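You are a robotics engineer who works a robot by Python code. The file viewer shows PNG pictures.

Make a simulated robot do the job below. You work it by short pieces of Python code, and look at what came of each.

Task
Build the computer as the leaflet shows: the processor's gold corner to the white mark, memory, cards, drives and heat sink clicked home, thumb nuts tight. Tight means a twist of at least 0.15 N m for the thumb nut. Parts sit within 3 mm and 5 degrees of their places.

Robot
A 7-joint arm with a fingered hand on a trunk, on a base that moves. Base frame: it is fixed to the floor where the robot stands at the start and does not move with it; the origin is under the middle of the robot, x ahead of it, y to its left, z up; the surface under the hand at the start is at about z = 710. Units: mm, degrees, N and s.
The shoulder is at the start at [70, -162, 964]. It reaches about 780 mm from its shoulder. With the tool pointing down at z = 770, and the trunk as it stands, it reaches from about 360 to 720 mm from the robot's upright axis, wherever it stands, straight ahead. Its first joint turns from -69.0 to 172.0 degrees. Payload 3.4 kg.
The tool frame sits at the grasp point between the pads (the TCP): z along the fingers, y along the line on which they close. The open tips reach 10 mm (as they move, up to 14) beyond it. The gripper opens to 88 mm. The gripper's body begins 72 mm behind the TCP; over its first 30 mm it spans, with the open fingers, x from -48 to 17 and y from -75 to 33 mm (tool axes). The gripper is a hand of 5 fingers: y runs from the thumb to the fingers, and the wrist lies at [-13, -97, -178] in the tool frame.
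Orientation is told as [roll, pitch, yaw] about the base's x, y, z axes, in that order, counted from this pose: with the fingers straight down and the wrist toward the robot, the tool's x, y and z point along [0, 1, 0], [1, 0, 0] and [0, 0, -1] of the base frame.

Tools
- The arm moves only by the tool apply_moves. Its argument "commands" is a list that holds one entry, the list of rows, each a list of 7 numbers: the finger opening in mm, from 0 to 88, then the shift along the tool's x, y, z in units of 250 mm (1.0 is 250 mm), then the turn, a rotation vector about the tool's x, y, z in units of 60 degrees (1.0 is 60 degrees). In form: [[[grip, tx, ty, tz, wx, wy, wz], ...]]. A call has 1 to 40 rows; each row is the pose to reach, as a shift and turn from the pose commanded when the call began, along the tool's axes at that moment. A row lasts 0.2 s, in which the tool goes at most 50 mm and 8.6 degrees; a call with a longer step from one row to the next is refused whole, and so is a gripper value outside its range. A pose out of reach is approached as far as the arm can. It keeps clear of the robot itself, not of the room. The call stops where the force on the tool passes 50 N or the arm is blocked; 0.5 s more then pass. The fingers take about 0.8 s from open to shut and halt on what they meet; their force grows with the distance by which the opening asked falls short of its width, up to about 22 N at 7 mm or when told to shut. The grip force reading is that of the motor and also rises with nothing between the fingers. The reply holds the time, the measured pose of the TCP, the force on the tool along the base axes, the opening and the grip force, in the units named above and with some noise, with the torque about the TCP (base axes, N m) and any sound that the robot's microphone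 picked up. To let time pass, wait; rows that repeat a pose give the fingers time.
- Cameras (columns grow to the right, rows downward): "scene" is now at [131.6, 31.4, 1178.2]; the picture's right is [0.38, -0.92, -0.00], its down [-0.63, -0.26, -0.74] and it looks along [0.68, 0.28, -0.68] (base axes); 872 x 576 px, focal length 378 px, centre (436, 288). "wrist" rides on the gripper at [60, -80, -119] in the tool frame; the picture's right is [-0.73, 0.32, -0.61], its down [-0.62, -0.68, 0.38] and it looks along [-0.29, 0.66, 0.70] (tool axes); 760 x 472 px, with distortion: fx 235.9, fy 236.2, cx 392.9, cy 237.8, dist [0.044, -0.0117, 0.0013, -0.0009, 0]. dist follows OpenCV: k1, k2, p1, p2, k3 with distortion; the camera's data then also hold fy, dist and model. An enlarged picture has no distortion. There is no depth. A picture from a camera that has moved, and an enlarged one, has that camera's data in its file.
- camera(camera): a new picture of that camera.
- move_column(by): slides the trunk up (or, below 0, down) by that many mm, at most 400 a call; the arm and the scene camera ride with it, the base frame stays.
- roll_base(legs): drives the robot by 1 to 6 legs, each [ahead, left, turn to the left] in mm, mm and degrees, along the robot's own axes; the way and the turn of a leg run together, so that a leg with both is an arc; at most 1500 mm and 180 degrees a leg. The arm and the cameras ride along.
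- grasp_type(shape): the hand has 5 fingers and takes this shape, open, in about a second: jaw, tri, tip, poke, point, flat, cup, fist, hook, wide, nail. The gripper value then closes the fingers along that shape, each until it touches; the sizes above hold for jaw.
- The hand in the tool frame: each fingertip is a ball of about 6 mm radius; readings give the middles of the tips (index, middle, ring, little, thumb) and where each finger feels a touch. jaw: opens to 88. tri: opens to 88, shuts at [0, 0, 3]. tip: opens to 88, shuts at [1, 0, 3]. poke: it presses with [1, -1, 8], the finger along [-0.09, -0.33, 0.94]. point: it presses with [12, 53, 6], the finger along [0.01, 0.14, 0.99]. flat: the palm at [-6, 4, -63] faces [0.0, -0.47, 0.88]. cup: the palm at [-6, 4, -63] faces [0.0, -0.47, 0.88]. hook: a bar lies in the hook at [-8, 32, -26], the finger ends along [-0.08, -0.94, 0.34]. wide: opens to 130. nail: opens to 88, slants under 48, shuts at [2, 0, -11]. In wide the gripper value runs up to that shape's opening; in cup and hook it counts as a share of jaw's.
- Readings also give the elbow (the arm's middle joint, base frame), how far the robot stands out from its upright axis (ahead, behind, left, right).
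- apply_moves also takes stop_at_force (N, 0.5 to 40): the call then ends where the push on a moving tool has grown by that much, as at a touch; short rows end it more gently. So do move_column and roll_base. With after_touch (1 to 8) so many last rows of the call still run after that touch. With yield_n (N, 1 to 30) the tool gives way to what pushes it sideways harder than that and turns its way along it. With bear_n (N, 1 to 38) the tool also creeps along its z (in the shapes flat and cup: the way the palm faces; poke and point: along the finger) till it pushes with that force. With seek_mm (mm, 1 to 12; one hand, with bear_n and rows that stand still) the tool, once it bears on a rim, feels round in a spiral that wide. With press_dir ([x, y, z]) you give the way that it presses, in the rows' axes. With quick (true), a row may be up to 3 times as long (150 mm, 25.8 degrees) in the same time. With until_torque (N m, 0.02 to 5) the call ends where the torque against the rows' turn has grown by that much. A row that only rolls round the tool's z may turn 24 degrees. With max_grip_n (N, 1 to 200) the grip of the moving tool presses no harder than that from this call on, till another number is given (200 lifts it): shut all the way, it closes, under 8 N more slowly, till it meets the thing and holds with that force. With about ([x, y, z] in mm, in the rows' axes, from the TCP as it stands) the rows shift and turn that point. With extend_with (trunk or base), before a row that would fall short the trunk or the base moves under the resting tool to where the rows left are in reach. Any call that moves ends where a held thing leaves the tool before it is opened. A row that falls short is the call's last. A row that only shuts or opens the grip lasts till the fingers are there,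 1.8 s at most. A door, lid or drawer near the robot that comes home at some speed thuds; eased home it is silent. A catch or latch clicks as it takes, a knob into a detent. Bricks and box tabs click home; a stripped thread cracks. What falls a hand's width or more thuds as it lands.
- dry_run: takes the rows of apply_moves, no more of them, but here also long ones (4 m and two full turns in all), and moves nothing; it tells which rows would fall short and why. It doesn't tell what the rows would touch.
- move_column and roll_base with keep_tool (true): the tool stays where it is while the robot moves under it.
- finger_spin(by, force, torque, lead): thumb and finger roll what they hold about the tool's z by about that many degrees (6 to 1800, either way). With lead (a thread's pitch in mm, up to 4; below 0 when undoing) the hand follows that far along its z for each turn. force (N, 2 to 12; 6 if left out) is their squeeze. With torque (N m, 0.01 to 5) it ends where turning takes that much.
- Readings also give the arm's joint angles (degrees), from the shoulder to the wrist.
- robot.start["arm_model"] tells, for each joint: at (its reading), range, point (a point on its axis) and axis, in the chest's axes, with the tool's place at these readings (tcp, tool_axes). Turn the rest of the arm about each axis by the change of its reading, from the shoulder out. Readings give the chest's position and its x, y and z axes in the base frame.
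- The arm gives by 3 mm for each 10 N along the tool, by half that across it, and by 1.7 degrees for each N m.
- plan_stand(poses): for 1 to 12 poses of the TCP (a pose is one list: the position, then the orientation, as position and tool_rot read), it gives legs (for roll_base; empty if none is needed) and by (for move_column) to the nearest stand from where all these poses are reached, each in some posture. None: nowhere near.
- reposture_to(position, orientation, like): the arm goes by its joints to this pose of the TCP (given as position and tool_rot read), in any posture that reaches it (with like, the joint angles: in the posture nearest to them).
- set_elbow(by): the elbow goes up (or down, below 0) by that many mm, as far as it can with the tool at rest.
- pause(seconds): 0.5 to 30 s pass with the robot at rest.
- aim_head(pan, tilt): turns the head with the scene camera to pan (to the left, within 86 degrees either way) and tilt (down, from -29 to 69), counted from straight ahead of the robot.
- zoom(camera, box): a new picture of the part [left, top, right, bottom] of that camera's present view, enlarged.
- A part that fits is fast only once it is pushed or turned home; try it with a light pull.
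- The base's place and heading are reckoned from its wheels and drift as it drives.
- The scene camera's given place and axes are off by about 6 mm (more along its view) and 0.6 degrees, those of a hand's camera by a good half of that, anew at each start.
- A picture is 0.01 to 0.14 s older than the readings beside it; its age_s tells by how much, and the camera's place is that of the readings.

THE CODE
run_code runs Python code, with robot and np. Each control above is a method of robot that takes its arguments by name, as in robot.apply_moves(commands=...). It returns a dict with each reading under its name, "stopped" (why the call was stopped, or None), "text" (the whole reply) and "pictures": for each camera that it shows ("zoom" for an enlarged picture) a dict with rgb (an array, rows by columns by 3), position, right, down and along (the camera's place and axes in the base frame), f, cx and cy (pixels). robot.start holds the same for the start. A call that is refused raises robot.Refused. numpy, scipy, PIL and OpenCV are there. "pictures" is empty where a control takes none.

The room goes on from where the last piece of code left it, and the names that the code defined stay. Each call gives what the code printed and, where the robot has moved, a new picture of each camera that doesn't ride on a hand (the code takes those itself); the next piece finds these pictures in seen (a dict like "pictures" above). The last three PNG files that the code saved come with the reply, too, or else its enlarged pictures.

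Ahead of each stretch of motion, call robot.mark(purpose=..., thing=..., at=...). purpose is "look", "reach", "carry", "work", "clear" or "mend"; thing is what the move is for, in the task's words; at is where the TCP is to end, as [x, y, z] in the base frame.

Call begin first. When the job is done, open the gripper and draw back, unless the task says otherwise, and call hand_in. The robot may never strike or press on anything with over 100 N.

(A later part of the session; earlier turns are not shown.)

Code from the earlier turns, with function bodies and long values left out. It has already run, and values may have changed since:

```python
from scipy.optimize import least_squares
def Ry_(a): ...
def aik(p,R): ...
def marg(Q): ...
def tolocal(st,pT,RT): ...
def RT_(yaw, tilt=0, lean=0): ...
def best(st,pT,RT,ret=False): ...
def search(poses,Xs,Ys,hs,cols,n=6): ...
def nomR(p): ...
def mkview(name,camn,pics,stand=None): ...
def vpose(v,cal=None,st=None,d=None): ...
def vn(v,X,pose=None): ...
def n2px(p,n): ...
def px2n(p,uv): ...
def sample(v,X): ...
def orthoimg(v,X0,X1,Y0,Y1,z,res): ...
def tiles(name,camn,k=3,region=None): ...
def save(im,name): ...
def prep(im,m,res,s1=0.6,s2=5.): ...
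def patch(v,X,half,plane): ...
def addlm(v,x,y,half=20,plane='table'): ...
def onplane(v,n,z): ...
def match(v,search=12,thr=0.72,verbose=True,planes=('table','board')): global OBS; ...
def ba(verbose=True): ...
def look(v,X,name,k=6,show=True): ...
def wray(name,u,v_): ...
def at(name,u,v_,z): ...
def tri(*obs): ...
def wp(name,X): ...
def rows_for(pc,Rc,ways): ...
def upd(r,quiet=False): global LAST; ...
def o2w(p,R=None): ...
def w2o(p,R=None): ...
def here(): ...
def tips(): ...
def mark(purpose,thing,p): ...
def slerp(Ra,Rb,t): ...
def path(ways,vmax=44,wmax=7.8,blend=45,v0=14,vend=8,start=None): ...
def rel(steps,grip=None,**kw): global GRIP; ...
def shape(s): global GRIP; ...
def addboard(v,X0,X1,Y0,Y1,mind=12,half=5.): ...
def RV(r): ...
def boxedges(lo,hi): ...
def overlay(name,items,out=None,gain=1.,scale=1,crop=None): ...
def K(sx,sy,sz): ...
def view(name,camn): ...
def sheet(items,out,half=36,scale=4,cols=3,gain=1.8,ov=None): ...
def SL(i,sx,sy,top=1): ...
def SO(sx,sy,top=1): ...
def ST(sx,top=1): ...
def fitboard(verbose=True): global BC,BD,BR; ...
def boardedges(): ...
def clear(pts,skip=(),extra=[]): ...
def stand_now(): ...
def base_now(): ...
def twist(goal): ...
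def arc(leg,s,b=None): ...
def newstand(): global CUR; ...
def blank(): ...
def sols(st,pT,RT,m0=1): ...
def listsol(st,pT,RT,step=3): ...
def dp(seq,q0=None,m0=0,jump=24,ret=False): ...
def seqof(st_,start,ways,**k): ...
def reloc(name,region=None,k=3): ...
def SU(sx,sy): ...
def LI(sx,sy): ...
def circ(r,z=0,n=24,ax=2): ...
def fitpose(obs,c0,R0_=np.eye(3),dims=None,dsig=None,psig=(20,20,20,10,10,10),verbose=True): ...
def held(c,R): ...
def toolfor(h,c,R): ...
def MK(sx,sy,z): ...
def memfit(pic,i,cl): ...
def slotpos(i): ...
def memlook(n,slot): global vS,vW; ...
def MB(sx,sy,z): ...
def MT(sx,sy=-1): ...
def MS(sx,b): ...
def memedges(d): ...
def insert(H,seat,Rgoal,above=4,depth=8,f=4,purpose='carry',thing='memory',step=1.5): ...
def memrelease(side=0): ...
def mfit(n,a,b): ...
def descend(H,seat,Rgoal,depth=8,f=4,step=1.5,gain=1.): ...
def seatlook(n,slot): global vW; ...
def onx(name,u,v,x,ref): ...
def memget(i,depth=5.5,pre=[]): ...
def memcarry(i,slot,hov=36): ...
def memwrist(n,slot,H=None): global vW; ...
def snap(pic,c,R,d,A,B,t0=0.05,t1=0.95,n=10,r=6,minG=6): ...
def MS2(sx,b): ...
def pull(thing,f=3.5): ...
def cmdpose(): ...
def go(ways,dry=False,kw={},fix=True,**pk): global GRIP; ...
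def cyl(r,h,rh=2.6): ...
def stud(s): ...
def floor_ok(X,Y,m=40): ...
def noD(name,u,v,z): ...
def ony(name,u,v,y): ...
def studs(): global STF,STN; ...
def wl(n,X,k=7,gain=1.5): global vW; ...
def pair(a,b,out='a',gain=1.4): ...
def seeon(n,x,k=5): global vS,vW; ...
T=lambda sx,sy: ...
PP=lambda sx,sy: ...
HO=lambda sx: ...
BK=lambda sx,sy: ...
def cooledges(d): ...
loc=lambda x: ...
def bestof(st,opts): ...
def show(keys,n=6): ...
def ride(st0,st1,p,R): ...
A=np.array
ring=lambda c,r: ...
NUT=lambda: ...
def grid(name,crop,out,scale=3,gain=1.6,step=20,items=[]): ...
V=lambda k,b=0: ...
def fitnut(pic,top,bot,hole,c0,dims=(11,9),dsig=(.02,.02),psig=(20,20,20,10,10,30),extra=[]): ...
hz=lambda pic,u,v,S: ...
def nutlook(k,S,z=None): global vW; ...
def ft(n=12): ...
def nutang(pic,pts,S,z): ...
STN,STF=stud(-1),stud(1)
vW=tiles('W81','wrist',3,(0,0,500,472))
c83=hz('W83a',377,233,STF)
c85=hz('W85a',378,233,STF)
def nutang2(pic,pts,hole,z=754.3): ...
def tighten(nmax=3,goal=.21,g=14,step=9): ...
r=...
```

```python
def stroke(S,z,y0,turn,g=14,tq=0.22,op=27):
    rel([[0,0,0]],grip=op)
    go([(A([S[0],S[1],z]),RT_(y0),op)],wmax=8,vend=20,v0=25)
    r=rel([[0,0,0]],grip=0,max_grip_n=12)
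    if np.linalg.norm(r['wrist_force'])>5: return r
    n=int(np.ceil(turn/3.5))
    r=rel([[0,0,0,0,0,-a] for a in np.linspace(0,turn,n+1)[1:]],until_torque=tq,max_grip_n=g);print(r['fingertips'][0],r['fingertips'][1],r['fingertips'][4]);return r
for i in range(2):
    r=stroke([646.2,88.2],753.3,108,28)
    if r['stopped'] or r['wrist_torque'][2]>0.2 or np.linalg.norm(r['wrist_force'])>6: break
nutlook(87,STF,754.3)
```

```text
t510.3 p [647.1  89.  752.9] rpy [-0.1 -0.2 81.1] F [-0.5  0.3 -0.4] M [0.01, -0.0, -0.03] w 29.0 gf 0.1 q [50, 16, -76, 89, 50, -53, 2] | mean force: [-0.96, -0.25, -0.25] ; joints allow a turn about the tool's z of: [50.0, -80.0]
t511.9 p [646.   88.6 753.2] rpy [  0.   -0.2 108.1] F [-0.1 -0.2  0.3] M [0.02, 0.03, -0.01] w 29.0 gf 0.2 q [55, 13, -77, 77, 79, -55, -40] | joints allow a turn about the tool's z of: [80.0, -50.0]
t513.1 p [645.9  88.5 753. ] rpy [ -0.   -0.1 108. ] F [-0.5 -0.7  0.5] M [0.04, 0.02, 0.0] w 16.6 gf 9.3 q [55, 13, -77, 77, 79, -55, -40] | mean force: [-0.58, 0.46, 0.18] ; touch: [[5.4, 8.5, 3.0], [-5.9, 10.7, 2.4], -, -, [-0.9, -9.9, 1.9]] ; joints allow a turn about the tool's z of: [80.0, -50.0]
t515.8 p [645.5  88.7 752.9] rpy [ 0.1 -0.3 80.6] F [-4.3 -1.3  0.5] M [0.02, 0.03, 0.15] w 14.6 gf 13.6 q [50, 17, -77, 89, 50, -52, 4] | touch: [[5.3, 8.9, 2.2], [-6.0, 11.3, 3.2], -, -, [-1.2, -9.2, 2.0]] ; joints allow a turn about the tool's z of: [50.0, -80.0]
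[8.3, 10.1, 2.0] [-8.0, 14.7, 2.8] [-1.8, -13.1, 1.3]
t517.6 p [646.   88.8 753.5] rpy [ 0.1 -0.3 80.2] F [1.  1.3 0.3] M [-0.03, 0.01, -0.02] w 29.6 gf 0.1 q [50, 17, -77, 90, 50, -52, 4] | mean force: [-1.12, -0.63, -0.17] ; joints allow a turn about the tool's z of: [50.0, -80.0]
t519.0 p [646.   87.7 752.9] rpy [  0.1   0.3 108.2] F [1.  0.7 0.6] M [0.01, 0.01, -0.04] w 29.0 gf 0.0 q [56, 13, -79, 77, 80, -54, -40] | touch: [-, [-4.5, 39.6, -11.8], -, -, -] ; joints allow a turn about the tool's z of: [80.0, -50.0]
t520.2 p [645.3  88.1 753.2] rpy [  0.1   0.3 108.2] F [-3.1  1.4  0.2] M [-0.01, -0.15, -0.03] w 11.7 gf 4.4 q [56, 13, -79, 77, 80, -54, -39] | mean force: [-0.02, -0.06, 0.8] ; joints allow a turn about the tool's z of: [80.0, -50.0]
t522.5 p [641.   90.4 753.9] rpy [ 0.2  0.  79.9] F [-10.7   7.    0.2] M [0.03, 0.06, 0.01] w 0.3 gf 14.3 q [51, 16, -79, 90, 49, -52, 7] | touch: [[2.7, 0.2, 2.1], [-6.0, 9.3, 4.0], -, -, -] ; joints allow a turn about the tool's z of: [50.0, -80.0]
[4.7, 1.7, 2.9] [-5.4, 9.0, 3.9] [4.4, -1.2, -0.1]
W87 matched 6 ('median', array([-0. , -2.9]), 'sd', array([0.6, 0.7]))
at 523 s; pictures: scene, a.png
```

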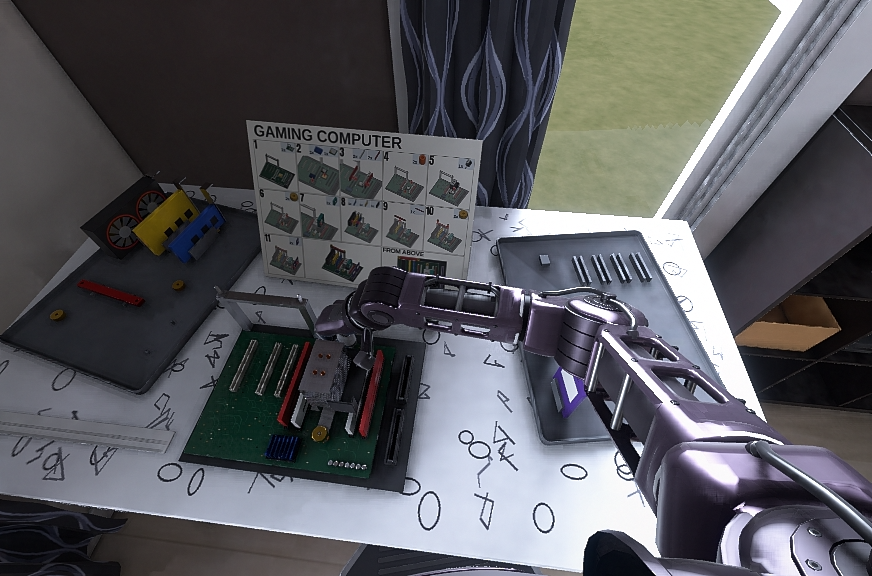

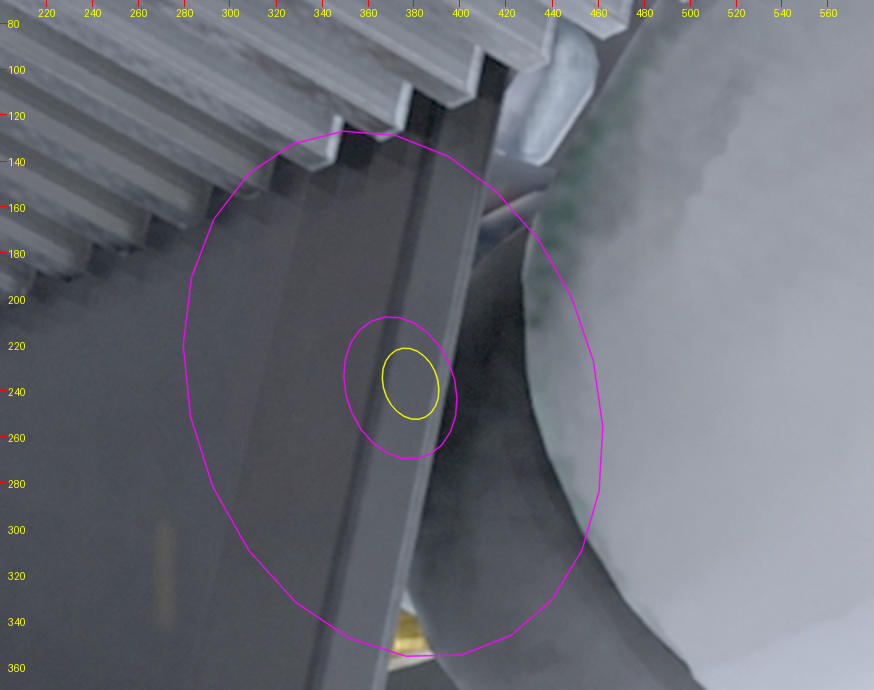

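```python
print(cmdpose())
mark('mend','thumb nut',[643,89,769])
r=rel([[-3,1.5,2,0,0,2],[-5,2,5,0,0,5],[-6,2,9,0,0,8],[-6,2,13,0,0,10],[-5,2,16,0,0,12]]);print(r['fingertips'])
vW=view('W88','wrist');look(vW,STF+[0,0,5],'W88b',4,False);overlay('W88b',[],'b',1.6)
```

```text
[645.9  88.3 752.9]
t524.4 p [640.9  88.7 770.5] rpy [-0.1  0.3 91.9] F [-0.1  0.4  0.2] M [-0.07, 0.01, 0.01] w 0.2 gf 14.4 q [56, 16, -80, 88, 63, -52, -10] | joints allow a turn about the tool's z of: [60.0, -70.0] ; stopped in row 5: the held thing left the tool; the commanded pose is now the measured one
[[6.1, 1.1, 2.8], [-7.5, -0.5, -0.2], [-21.5, -4.6, -55.5], [-30.6, -5.0, -59.0], [2.3, 0.3, -1.0]]
at 524 s; pictures: scene, b.png
```

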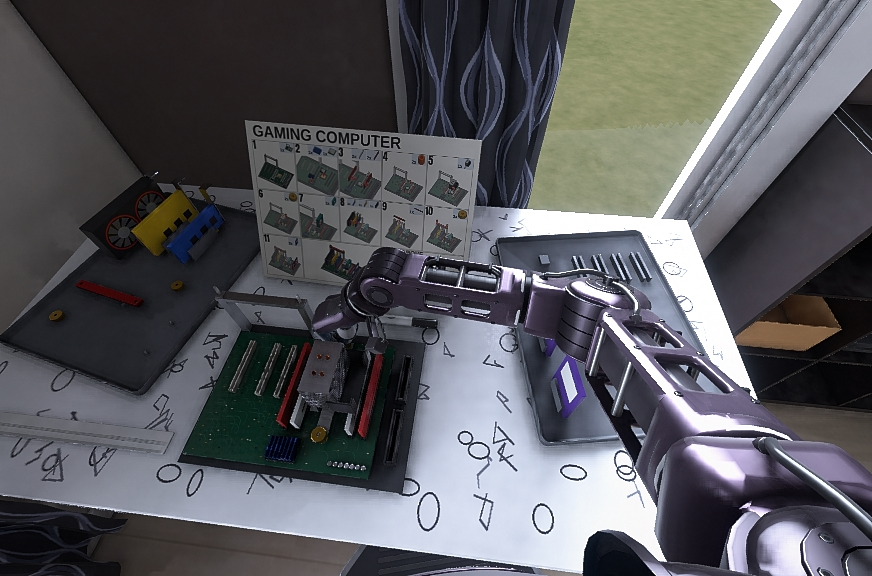

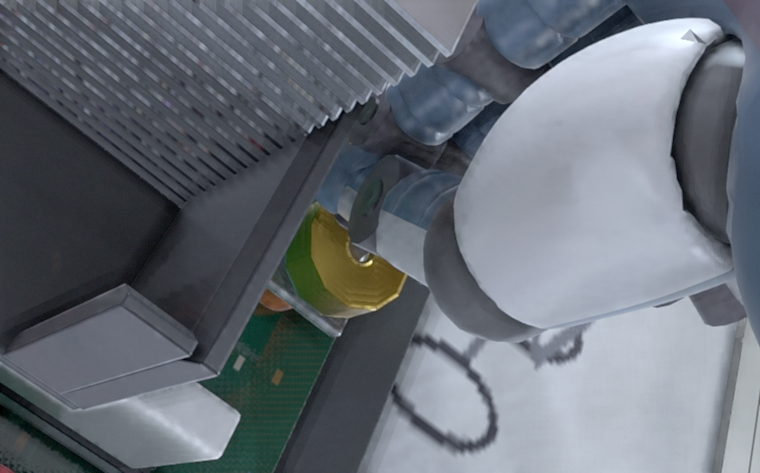

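```python
mark('work','thumb nut',[646.2,88,754])
r=go([(A([646.2,87.8,768.]),RT_(99),27),(A([646.2,87.8,754.]),RT_(100),27)],blend=2,vend=4,v0=3,vmax=6,wmax=3);print(r['fingertips'])
nutlook(89,STF,754.3)
assert 'touch' not in r['text']
r=rel([[0,0,0]],grip=0,max_grip_n=12);print(r['fingertips'])
```

```text
t525.9 p [645.4  88.3 753.6] rpy [  0.1   0.1 100. ] F [-0.1  0.3 -0.8] M [0.0, 0.0, 0.02] w 24.5 gf 0.1 q [56, 15, -80, 81, 73, -51, -26] | joints allow a turn about the tool's z of: [70.0, -60.0]
[[6.5, 19.4, 3.9], [-7.4, 20.8, 2.7], [-21.6, -5.6, -45.8], [-31.0, -7.2, -51.9], [0.2, -19.6, 3.6]]
W89 matched 8 ('median', array([-0.3, -0.2]), 'sd', array([0.3, 0.4]))
t527.0 p [645.4  88.5 753.7] rpy [  0.1   0.1 100. ] F [-1.3 -0.1  0.1] M [-0.04, 0.04, 0.02] w 12.8 gf 8.4 q [56, 15, -80, 81, 73, -51, -27] | mean force: [-0.44, 0.15, 0.09] ; touch: [[4.4, 7.2, 3.8], [-7.6, 9.7, 2.5], -, -, [0.1, -8.6, 2.5]] ; joints allow a turn about the tool's z of: [70.0, -60.0]
[[6.6, 9.9, 4.3], [-8.8, 13.6, 2.9], [-20.3, -5.1, -47.8], [-30.0, -7.1, -54.8], [0.6, -13.6, 1.5]]
at 527 s; pictures: scene, a.png
```

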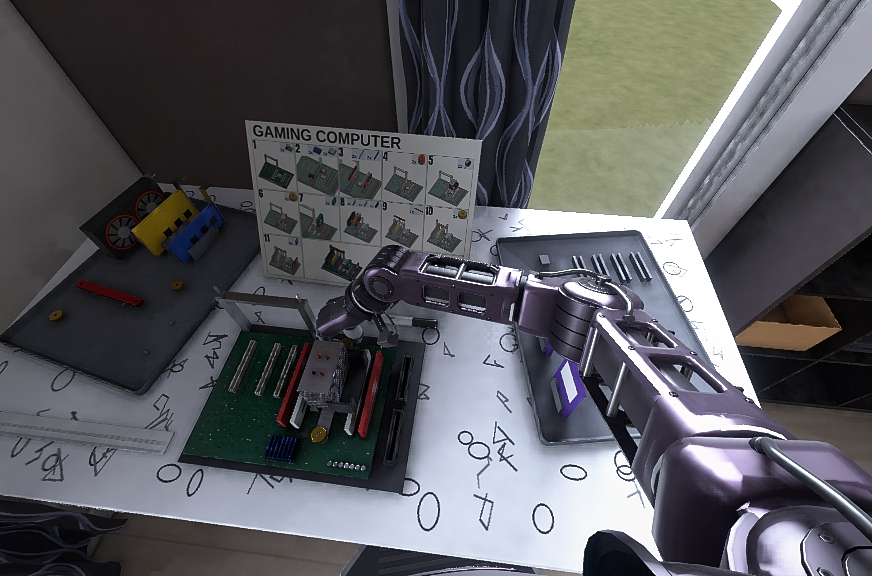

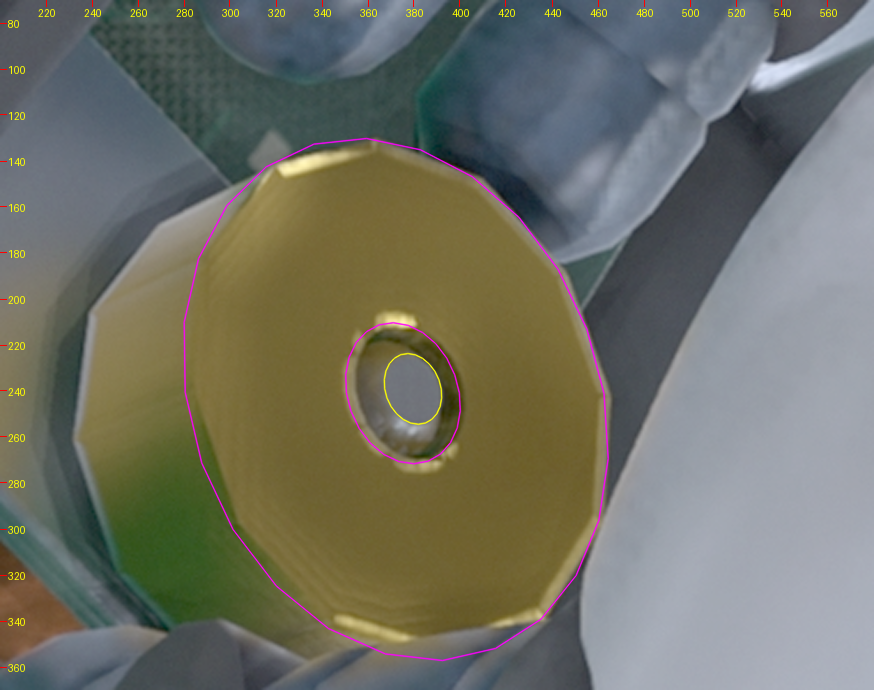

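```python
print('89',nutang2('W89a',[(362,130),(409,147),(446,188),(465,242),(462,297),(437,339),(319,141)],(377,241)))
r=tighten(3,goal=.21,g=15,step=8.5)
nutlook(90,STF,754.3)
```

```text
89 (np.float64(14.3), array([14.2, 13.8, 14. , 14.6, 14.8, 15.3, 13.5]))
t528.2 p [645.2  88.8 753.7] rpy [-0.3 -0.1 91.5] F [-1.1 -1.  -0.1] M [0.02, 0.0, 0.07] w 11.3 gf 14.9 q [54, 16, -80, 85, 63, -50, -12] | touch: [[5.3, 6.8, 2.8], [-5.5, 11.5, 3.2], -, -, [-0.8, -10.0, 1.6]] ; joints allow a turn about the tool's z of: [60.0, -70.0]
[7.8, 8.8, 2.7] [-7.1, 14.6, 3.6] [-1.3, -13.1, 1.6]
t529.0 p [645.9  89.1 754.8] rpy [ 0.1 -0.2 83.6] F [-2.1 -1.7 -0.5] M [0.03, 0.01, 0.11] w 11.2 gf 14.4 q [52, 17, -79, 88, 54, -51, 0] | touch: [[6.4, 6.1, 3.4], [-4.9, 12.2, 2.9], -, -, [-1.1, -9.9, 2.7]] ; joints allow a turn about the tool's z of: [50.0, -80.0]
[8.4, 7.7, 2.8] [-7.1, 14.6, 3.6] [-1.9, -12.9, 2.1]
t530.0 p [643.6  90.5 752.6] rpy [-0.  -0.1 74.9] F [-4.1  2.3  0.1] M [-0.0, -0.04, 0.11] w 10.1 gf 15.3 q [49, 16, -77, 92, 43, -54, 13] | touch: [[4.1, 4.7, 3.2], [-5.1, 11.1, 3.3], -, -, [2.6, -6.7, 1.5]] ; joints allow a turn about the tool's z of: [40.0, -80.0]
[6.2, 7.4, 2.9] [-7.2, 14.1, 2.6] [4.6, -10.8, 1.9]
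W90 matched 6 ('median', array([-0.2, -1.7]), 'sd', array([0.4, 0.1]))
at 530 s; pictures: scene, a.png
```

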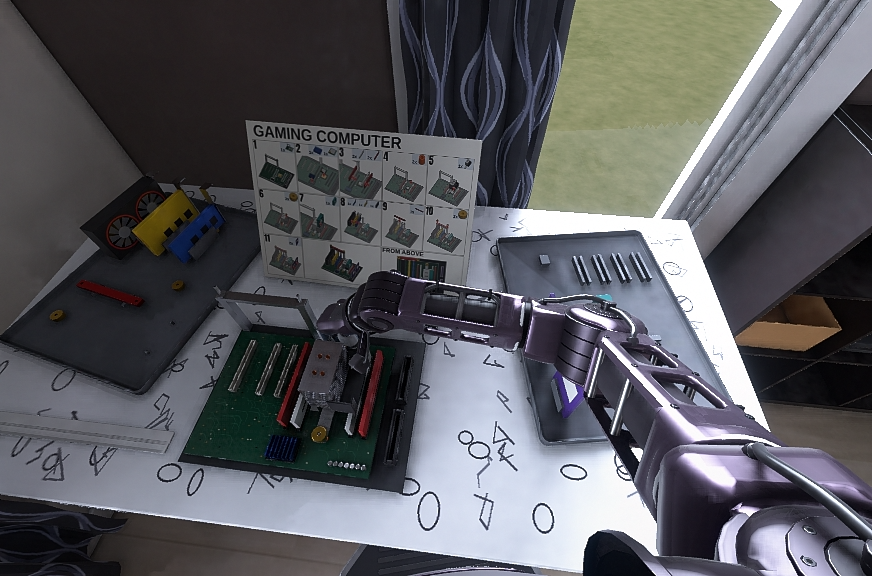

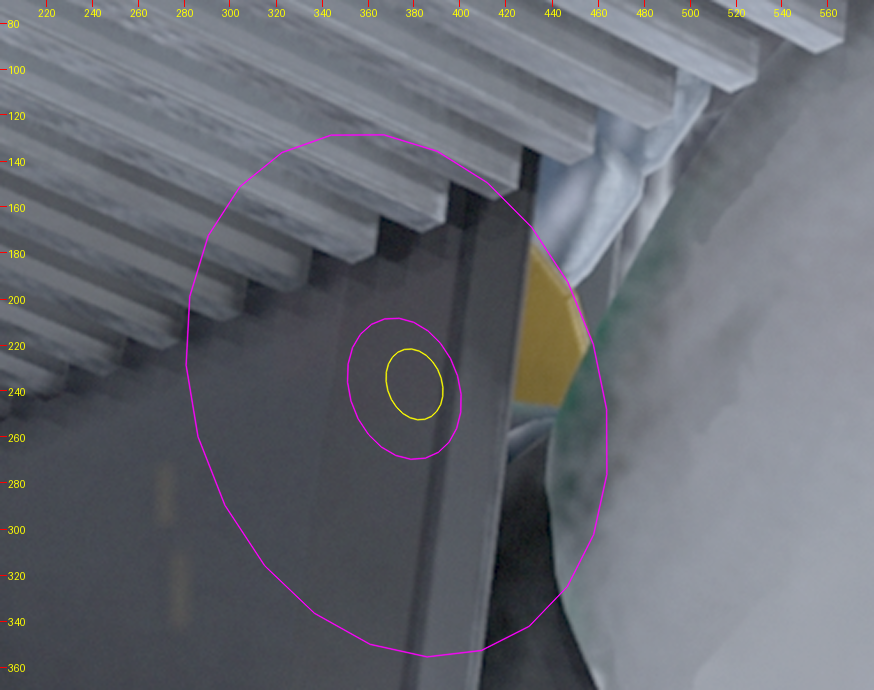

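```python
mark('work','thumb nut',[646.2,88,754])
r=rel([[-1.5,1,0]],grip=27);print(r['fingertips'])
assert np.linalg.norm(r['wrist_force'])<4
r=go([(A([646.2,87.8,754.]),RT_(99),27)],wmax=8,vend=20,v0=25);print(r['fingertips'])
nutlook(91,STF,754.3)
```

```text
t530.7 p [643.5  89.5 755.5] rpy [-0.1 -0.1 74.8] F [-0.4  0.7 -0.4] M [-0.03, 0.0, -0.02] w 20.2 gf 0.0 q [49, 16, -77, 92, 43, -55, 13] | touch: [[5.0, 9.6, 2.9], -, -, -, -] ; joints allow a turn about the tool's z of: [40.0, -90.0]
[[8.7, 10.6, 3.4], [-7.3, 19.5, 2.2], [-21.6, -3.8, -55.4], [-31.9, -4.6, -59.1], [4.0, -14.8, 1.7]]
t532.1 p [645.6  87.9 754.3] rpy [-0.3  0.2 99. ] F [ 0.4 -0.4  0.1] M [-0.02, 0.03, -0.03] w 28.3 gf 0.1 q [56, 16, -82, 82, 72, -49, -24] | joints allow a turn about the tool's z of: [70.0, -60.0]
[[7.0, 19.3, 3.5], [-8.4, 20.1, 3.8], [-21.0, -5.7, -45.2], [-31.6, -6.3, -51.8], [-0.3, -20.3, 1.8]]
W91 matched 7 ('median', array([ 1.3, -1.5]), 'sd', array([0.4, 1. ]))
at 532 s; pictures: scene, a.png
```

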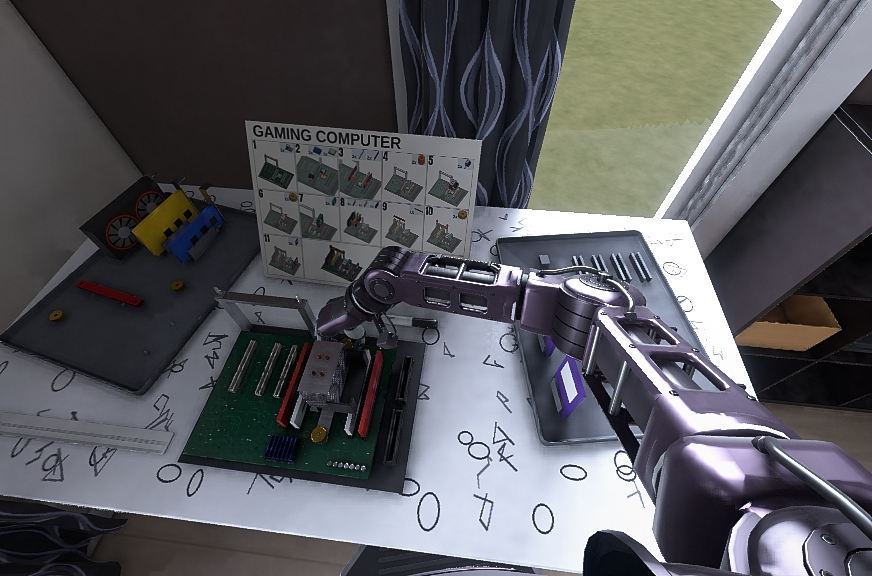

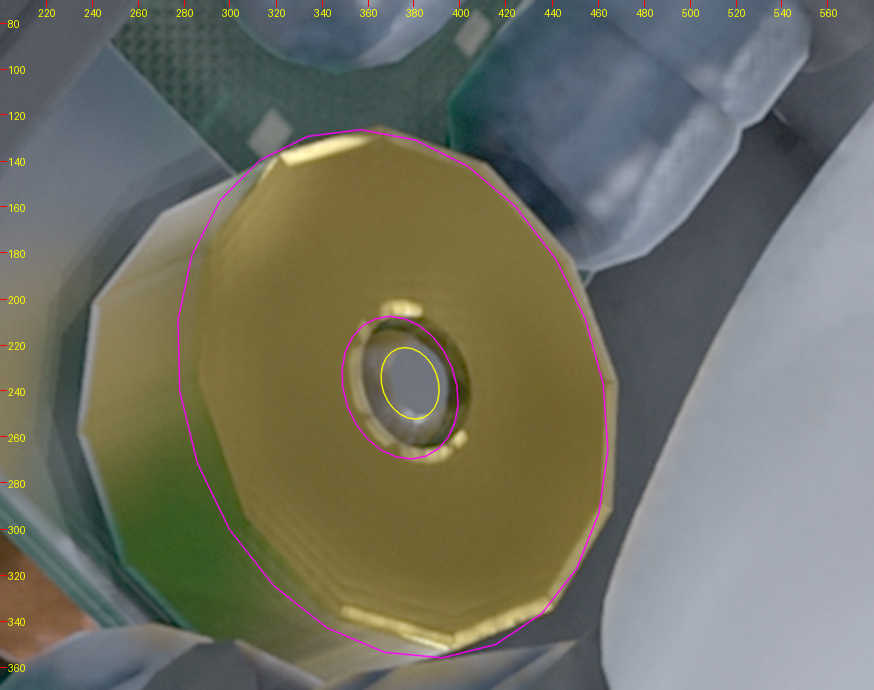

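```python
print('91',nutang2('W91a',[(365,125),(412,141),(449,182),(468,236),(466,291),(440,335),(320,137)],(379,236)))
mark('work','thumb nut',[646.2,88,754])
r=rel([[0,0,-.5]],grip=0,max_grip_n=5);print(r['fingertips'])
r=rel([[0,0,0,0,0,-1],[0,0,0,0,0,-2],[0,0,0,0,0,-3]],max_grip_n=17);print(r['fingertips'])
```

```text
91 (np.float64(13.8), array([12.9, 12.7, 13.3, 14.3, 15.1, 14.7, 13.6]))
t533.2 p [645.9  87.8 753.9] rpy [-0.2  0.3 98.9] F [-1.7  0.8  0.6] M [-0.01, 0.01, 0.05] w 16.8 gf 4.6 q [56, 16, -82, 82, 72, -50, -24] | touch: [[5.5, 8.9, 2.5], [-6.9, 11.0, 3.5], -, -, [-0.3, -9.2, 1.9]] ; joints allow a turn about the tool's z of: [70.0, -60.0]
[[7.4, 11.7, 2.9], [-7.3, 15.7, 3.0], [-20.8, -6.3, -48.5], [-30.1, -7.1, -52.8], [-0.1, -14.2, 2.8]]
t534.2 p [645.5  87.7 753.9] rpy [ 0.  -0.1 95.8] F [-2.2  2.5  0.2] M [0.02, 0.02, 0.06] w 12.5 gf 17.5 q [56, 16, -82, 83, 69, -49, -19] | touch: [[5.0, 8.7, 3.2], [-6.7, 10.7, 3.1], -, -, [-1.1, -9.5, 2.4]] ; joints allow a turn about the tool's z of: [70.0, -60.0]
[[8.1, 10.5, 2.9], [-5.9, 15.1, 2.7], [-20.7, -5.3, -54.0], [-30.3, -5.6, -58.4], [-0.2, -13.0, 1.9]]
at 534 s; pictures: scene
```

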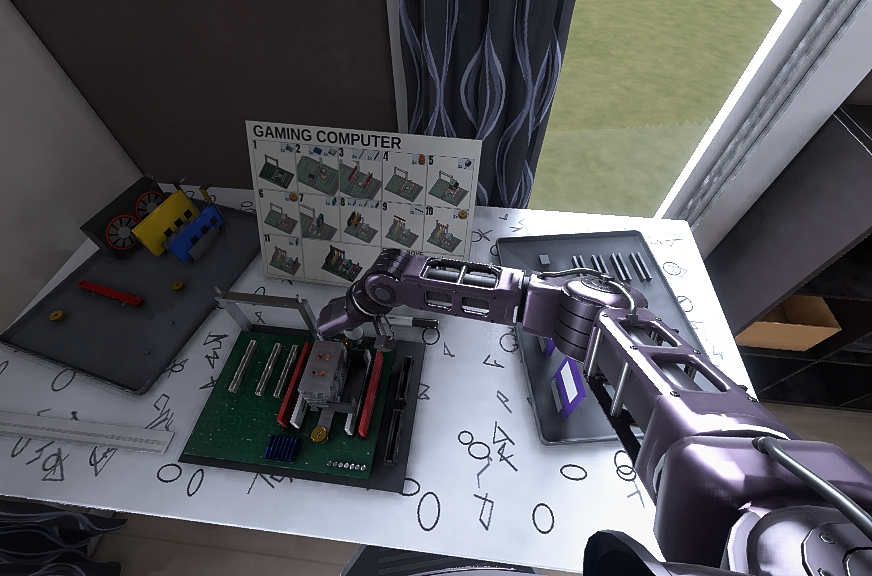

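```python
def nutcentre(r):
    t=A([x for x in r['touch'] if x is not None and not isinstance(x,str)],float)[:,:2]
    return np.round(least_squares(lambda c:np.linalg.norm(t-c,axis=1)-10.6,[0,0]).x,1)
print(r.get('touch'))
r=rel([[0,0,0],[0,0,0],[1.5,.3,0,0,0,3],[2.8,.5,0,0,0,6]],grip=26)
r=rel([[0,0,0]],grip=0,max_grip_n=6);print(r['fingertips'])
try: print(nutcentre(r))
except Exception as e: print(e)
```

```text
[[5.0, 8.7, 3.2], [-6.7, 10.7, 3.1], None, None, [-1.1, -9.5, 2.4]]
t536.0 p [648.2  88.8 754. ] rpy [  0.2   0.  101.8] F [-1.  -0.1 -0.1] M [0.02, 0.0, 0.03] w 27.0 gf 0.1 q [57, 15, -81, 79, 76, -50, -30] | joints allow a turn about the tool's z of: [70.0, -60.0]
t538.0 p [648.4  88.6 754. ] rpy [  0.   0. 102.] F [-1.2  2.4  0.2] M [0.02, 0.03, -0.01] w 17.4 gf 6.6 q [57, 15, -81, 79, 76, -50, -30] | mean force: [-0.63, 0.69, 0.32] ; touch: [[4.8, 11.0, 2.7], [-4.5, 10.5, 2.5], -, -, [0.2, -9.3, 2.6]] ; joints allow a turn about the tool's z of: [70.0, -60.0]
[[6.7, 14.1, 3.2], [-6.3, 13.6, 2.7], [-21.7, -4.6, -53.4], [-31.2, -4.8, -57.6], [-0.1, -13.9, 2.3]]
[0.7 1.3]
at 538 s; pictures: scene
```

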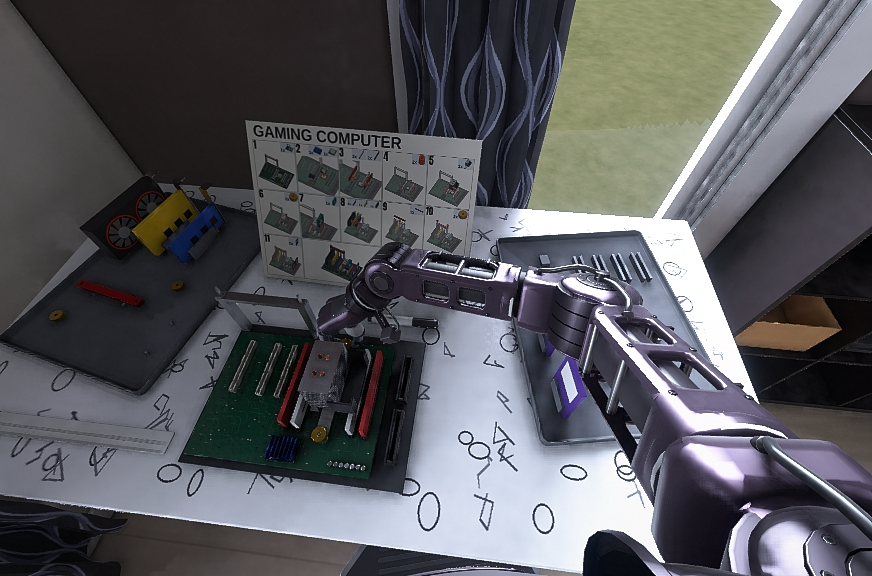

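```python
r=tighten(3,goal=.21,g=17,step=9)
```

```text
t539.0 p [647.9  86.9 753.7] rpy [-0.3 -0.2 92.8] F [-2.4  1.3  0.1] M [0.04, 0.04, 0.04] w 14.1 gf 17.5 q [55, 16, -81, 84, 66, -48, -15] | touch: [[5.4, 9.5, 2.9], [-7.0, 9.8, 3.2], -, -, [-1.1, -8.7, 1.7]] ; joints allow a turn about the tool's z of: [60.0, -70.0]
[8.1, 13.5, 3.0] [-8.3, 13.3, 2.8] [-0.7, -11.7, 1.7]
t540.0 p [648.3  87.9 753.3] rpy [-0.2 -0.1 84. ] F [-4.8  1.   0.1] M [0.01, 0.03, 0.16] w 13.2 gf 17.2 q [54, 17, -82, 88, 55, -49, 1] | touch: [[5.4, 10.1, 3.5], [-5.9, 9.6, 3.2], -, -, [-2.3, -9.0, 2.1]] ; joints allow a turn about the tool's z of: [50.0, -70.0]
[8.2, 12.2, 2.8] [-8.3, 13.3, 2.8] [-3.4, -12.1, 2.1]
t540.8 p [649.3  86.3 753.5] rpy [ 0.2  0.  75.2] F [-1.   1.1  0.4] M [0.04, 0.03, 0.11] w 13.7 gf 17.2 q [52, 17, -80, 90, 46, -52, 13] | touch: [[5.9, 9.4, 2.9], [-6.6, 7.8, 2.7], -, -, [-1.2, -9.1, 0.5]] ; joints allow a turn about the tool's z of: [50.0, -80.0]
[8.6, 12.9, 3.6] [-8.2, 12.2, 2.6] [-1.2, -13.5, 1.0]
at 541 s; pictures: scene
```

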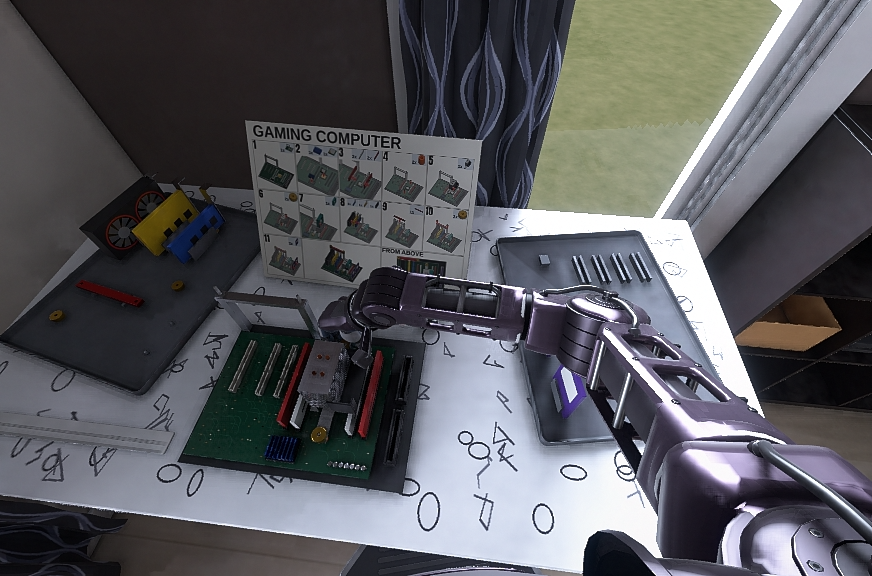

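```python
r=rel([[0,0,-.3],[0,0,-.6],[0,0,-.8,0,0,-2],[0,0,-.8,0,0,-4.5],[0,0,-.8,0,0,-7]],until_torque=0.14,max_grip_n=22);print(r['fingertips'])
```

```text
t542.2 p [651.3  85.7 752.1] rpy [-0.1  0.3 67.7] F [ 5.3 -1.2  0.4] M [-0.03, 0.04, 0.12] w 11.1 gf 21.8 q [50, 16, -78, 92, 38, -56, 23] | touch: [[7.5, 11.8, 3.9], [-4.8, 5.7, 3.8], -, -, [1.8, -8.1, 1.1]] ; joints allow a turn about the tool's z of: [40.0, -90.0]
[[9.5, 13.7, 2.3], [-8.6, 7.7, 0.5], [-20.5, -3.7, -55.2], [-30.1, -4.5, -58.1], [-1.9, -10.9, 1.4]]
at 542 s; pictures: scene
```

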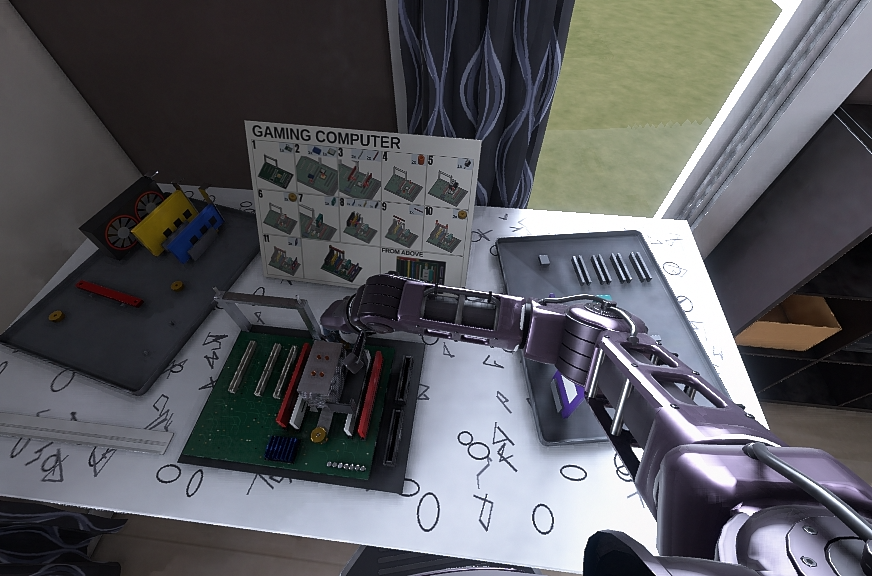

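```python
r=rel([[1.5,-1,0]]*2,grip=28);print(r['fingertips'])
assert np.linalg.norm(r['wrist_force'])<4
r=go([(A([648,88,754.]),RT_(95),28)],wmax=8,vend=20,v0=25);print(r['fingertips'])
nutlook(92,STF,754.3)
```

```text
t543.1 p [651.5  85.9 752.7] rpy [ 0.   0.2 67.9] F [-0.3 -0.3 -0.2] M [-0.04, 0.03, 0.0] w 29.2 gf 0.1 q [50, 16, -78, 92, 38, -56, 23] | joints allow a turn about the tool's z of: [40.0, -90.0]
[[7.5, 21.8, 3.2], [-6.9, 21.7, 2.7], [-21.4, -4.5, -51.4], [-31.1, -6.2, -56.3], [-0.2, -22.5, 2.2]]
t544.5 p [650.1  87.1 754. ] rpy [-0.2  0.  94.8] F [ 1.   0.4 -0.2] M [0.02, 0.0, 0.01] w 28.6 gf 0.1 q [56, 16, -83, 83, 68, -48, -18] | joints allow a turn about the tool's z of: [70.0, -60.0]
[[7.2, 19.4, 2.7], [-7.2, 20.0, 3.2], [-21.0, -5.9, -45.7], [-31.0, -6.7, -52.5], [-0.2, -22.5, 2.2]]
W92 matched 2 ('median', array([-1.6,  3.4]), 'sd', array([0. , 0.2]))
at 545 s; pictures: scene, a.png
```

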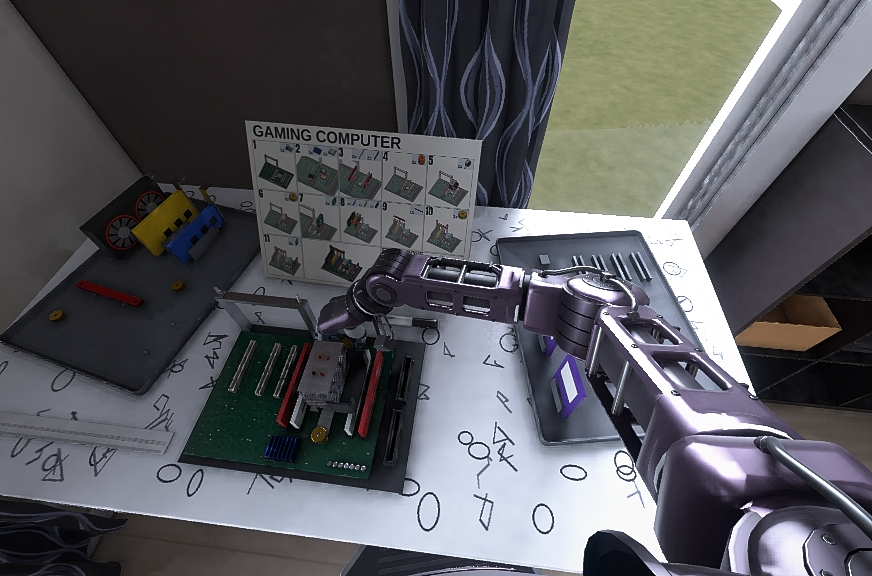

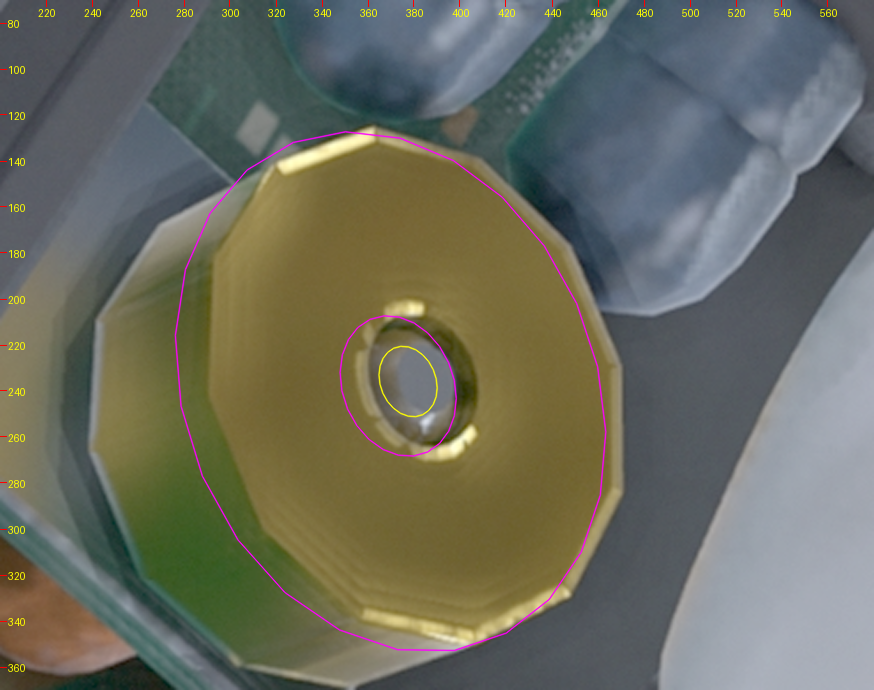

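```python
print('92',nutang2('W92a',[(363,125),(409,139),(448,176),(470,228),(470,284),(448,329),(319,140)],(381.5,235)),cmdpose())
mark('work','thumb nut',[648.3,88.3,752.7])
r=go([(A([648.3,88.6,752.7]),RT_(102),26)],wmax=8,vend=20,v0=25)
r=rel([[0,0,0]],grip=0,max_grip_n=7);print(r['fingertips'],nutcentre(r))
if abs(nutcentre(r)[0])<1.6:
    r=rel([[0,0,0],[0,0,0]]+[[0,0,0,0,0,-a] for a in (6,13,20,27)],until_torque=0.19,max_grip_n=18);print(r['fingertips'])
```

```text
92 (np.float64(13.5), array([11.9, 12.3, 13.1, 14.3, 14.6, 15.2, 12.7])) [648.1  87.9 753.9]
t545.3 p [650.4  88.  752. ] rpy [ -0.2  -0.2 102.2] F [-0.2 -0.   0.9] M [-0.04, 0.0, 0.01] w 26.1 gf 0.0 q [58, 15, -84, 79, 78, -48, -30] | joints allow a turn about the tool's z of: [70.0, -60.0]
t546.6 p [650.4  87.5 752.2] rpy [ -0.2  -0.2 102.1] F [-0.1 -0.4  0.6] M [-0.07, 0.05, 0.0] w 12.5 gf 5.3 q [58, 15, -84, 79, 78, -48, -30] | mean force: [-0.26, -0.23, 0.58] ; touch: [[7.1, 10.2, 3.0], [-6.1, 8.8, 2.5], -, -, [1.1, -8.7, 1.8]] ; joints allow a turn about the tool's z of: [70.0, -60.0]
[[6.5, 9.9, 2.8], [-6.4, 10.2, 1.9], [-20.5, -5.8, -51.8], [-30.0, -6.9, -55.3], [0.8, -10.7, 2.5]] [1.4 1.6]
t548.4 p [648.2  84.  753.3] rpy [-0.1 -0.2 75. ] F [-2.2 -7.4  3.3] M [-0.01, -0.03, 0.02] w 3.2 gf 18.3 q [53, 17, -81, 91, 45, -51, 15] | touch: [[9.7, 9.0, 3.7], [-6.6, -1.8, -1.0], -, -, [-1.6, -5.8, 1.0]] ; joints allow a turn about the tool's z of: [50.0, -80.0]
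[[10.2, 8.7, 4.5], [-8.1, -4.7, -4.8], [-20.4, -3.8, -55.1], [-31.0, -5.0, -59.3], [-2.2, -6.1, 0.7]]
at 548 s; pictures: scene
```

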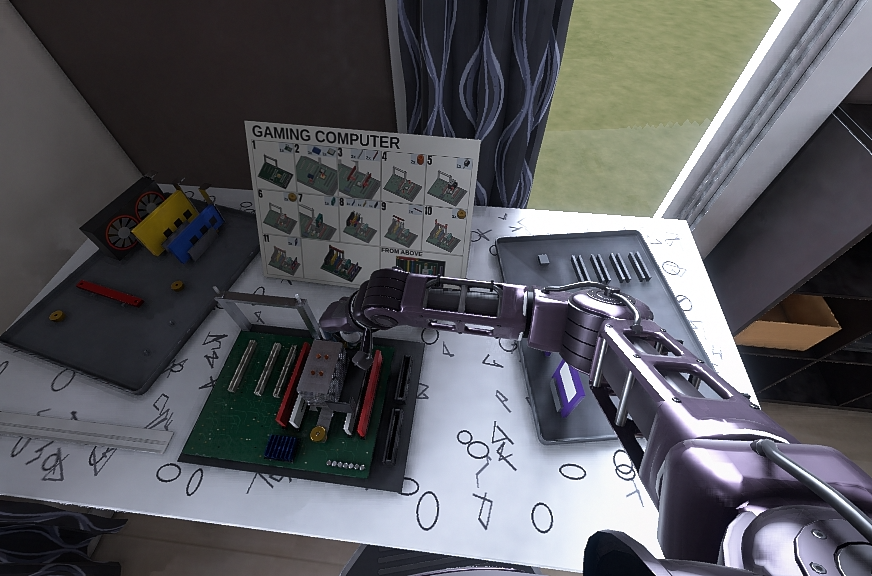

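```python
mark('mend','thumb nut',[648,87,779])
r=rel([[0,-1,2,0,0,1],[0,-2,5,0,0,3],[0,-2,9,0,0,6],[0,-2,13,0,0,9],[0,-1,17,0,0,12]]);print(r['fingertips'])
r=go([(A([648,88,780.]),RT_(96),30)],vend=8,v0=10)
shape('tip')
mark('work','thumb nut',[648,88,754.5])
r=go([(A([648,88.3,775.]),RT_(96),40),(A([648,88.3,768.]),RT_(96),30),(A([648,88.3,754.6]),RT_(96),29)],blend=2,vend=4,v0=3,vmax=6);print(r['fingertips'])
nutlook(93,STF,754.3)
```

```text
t550.2 p [648.1  87.3 768.8] rpy [ 0.2 -0.3 86.7] F [ 0.3 -1.2 -1.3] M [-0.0, 0.02, 0.01] w 0.0 gf 18.2 q [57, 18, -83, 89, 60, -49, -2] | joints allow a turn about the tool's z of: [60.0, -70.0] ; stopped in row 5: the held thing left the tool; the commanded pose is now the measured one
[[8.4, 5.8, 2.4], [-8.1, -4.4, -1.7], [-20.4, -3.8, -55.1], [-31.0, -5.0, -59.3], [0.5, 4.6, -2.2]]
t552.0 p [648.   88.2 780.2] rpy [ 0.  0. 96.] F [ 0.2 -0.1 -0.2] M [0.02, -0.03, -0.03] w 29.6 gf 0.0 q [60, 17, -83, 86, 71, -50, -16] | joints allow a turn about the tool's z of: [60.0, -70.0]
t552.9 p [648.   88.3 780.1] rpy [ 0.  0. 96.] F [-0.8 -1.  -0.5] M [-0.03, 0.0, -0.01] w 83.6 gf 0.1 q [60, 17, -83, 86, 71, -50, -16] | 
[[1.0, 49.9, 1.2], [-6.8, -1.6, -37.4], [-21.1, -6.1, -47.0], [-30.9, -6.4, -52.4], [-0.8, -49.5, 2.0]]
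t554.4 p [648.   87.6 754.2] rpy [ 0.   0.1 96. ] F [0.5 0.3 1.1] M [-0.04, -0.04, 0.04] w 29.0 gf 0.1 q [58, 16, -84, 83, 71, -47, -19] | joints allow a turn about the tool's z of: [70.0, -60.0]
[[1.8, 17.0, 4.0], [-6.8, -3.6, -39.5], [-21.1, -6.1, -47.0], [-30.9, -6.4, -52.4], [1.5, -18.9, 1.9]]
W93 matched 1 ('median', array([1.6, 3.1]), 'sd', array([0., 0.]))
at 554 s; pictures: scene, a.png
```

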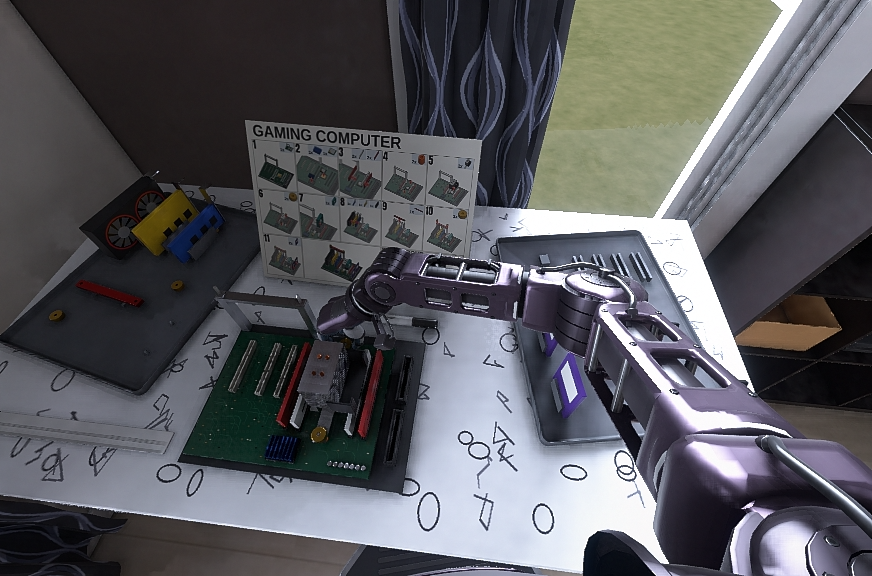

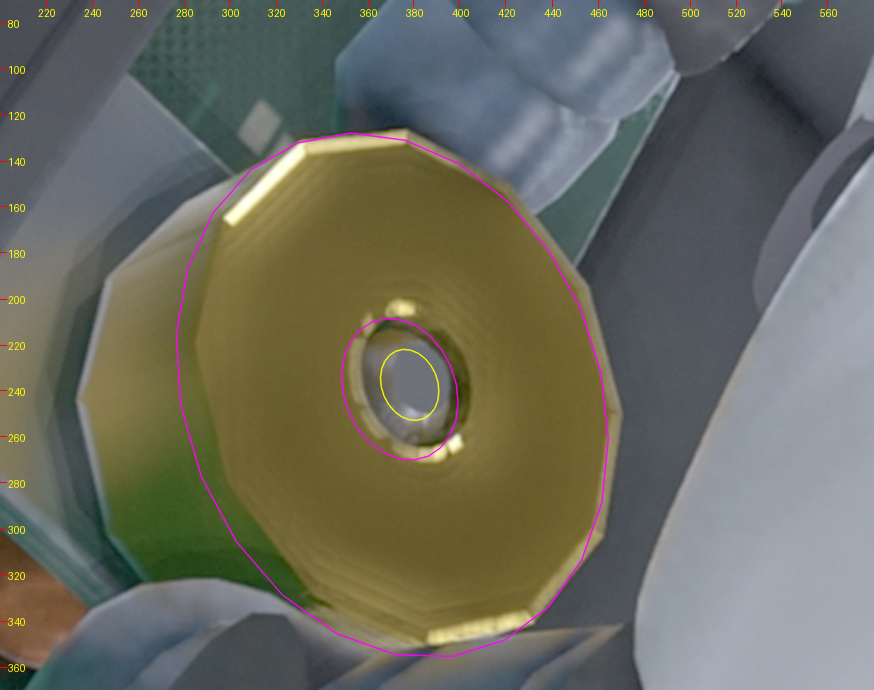

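```python
print('93',nutang2('W93a',[(377,126),(422,150),(456,194),(471,250),(462,305),(432,341),(329,130),(296,163)],(379,236)))
mark('work','thumb nut',[648,88,754.3])
r=upd(robot.finger_spin(by=180,force=8,torque=0.2,lead=0.8));print(r['fingertips'])
nutlook(94,STF,754.3)
```

```text
93 (np.float64(3.6), array([2.5, 2.9, 3.8, 4.4, 4.1, 5.4, 3.4, 2.3]))
t589.8 p [646.6  82.1 754.6] rpy [ 0.  -0.3 87.1] F [ 0.3  2.  -0.9] M [-0.0, -0.03, 0.08] w 29.8 gf 0.2 q [55, 18, -82, 88, 59, -48, -4] | mean force: [-1.08, 0.27, -0.59] ; touch: [[0.2, 17.0, 3.5], -, -, -, -] ; fingers rolled: 180.0 ; strokes: 5
[[0.6, 20.9, 2.8], [-6.8, -3.6, -39.5], [-21.1, -6.1, -47.0], [-30.9, -6.4, -52.4], [-0.8, -21.3, 2.8]]
W94 matched 2 ('median', array([-0.2,  2. ]), 'sd', array([0.4, 0.5]))
at 590 s; pictures: scene, a.png
```

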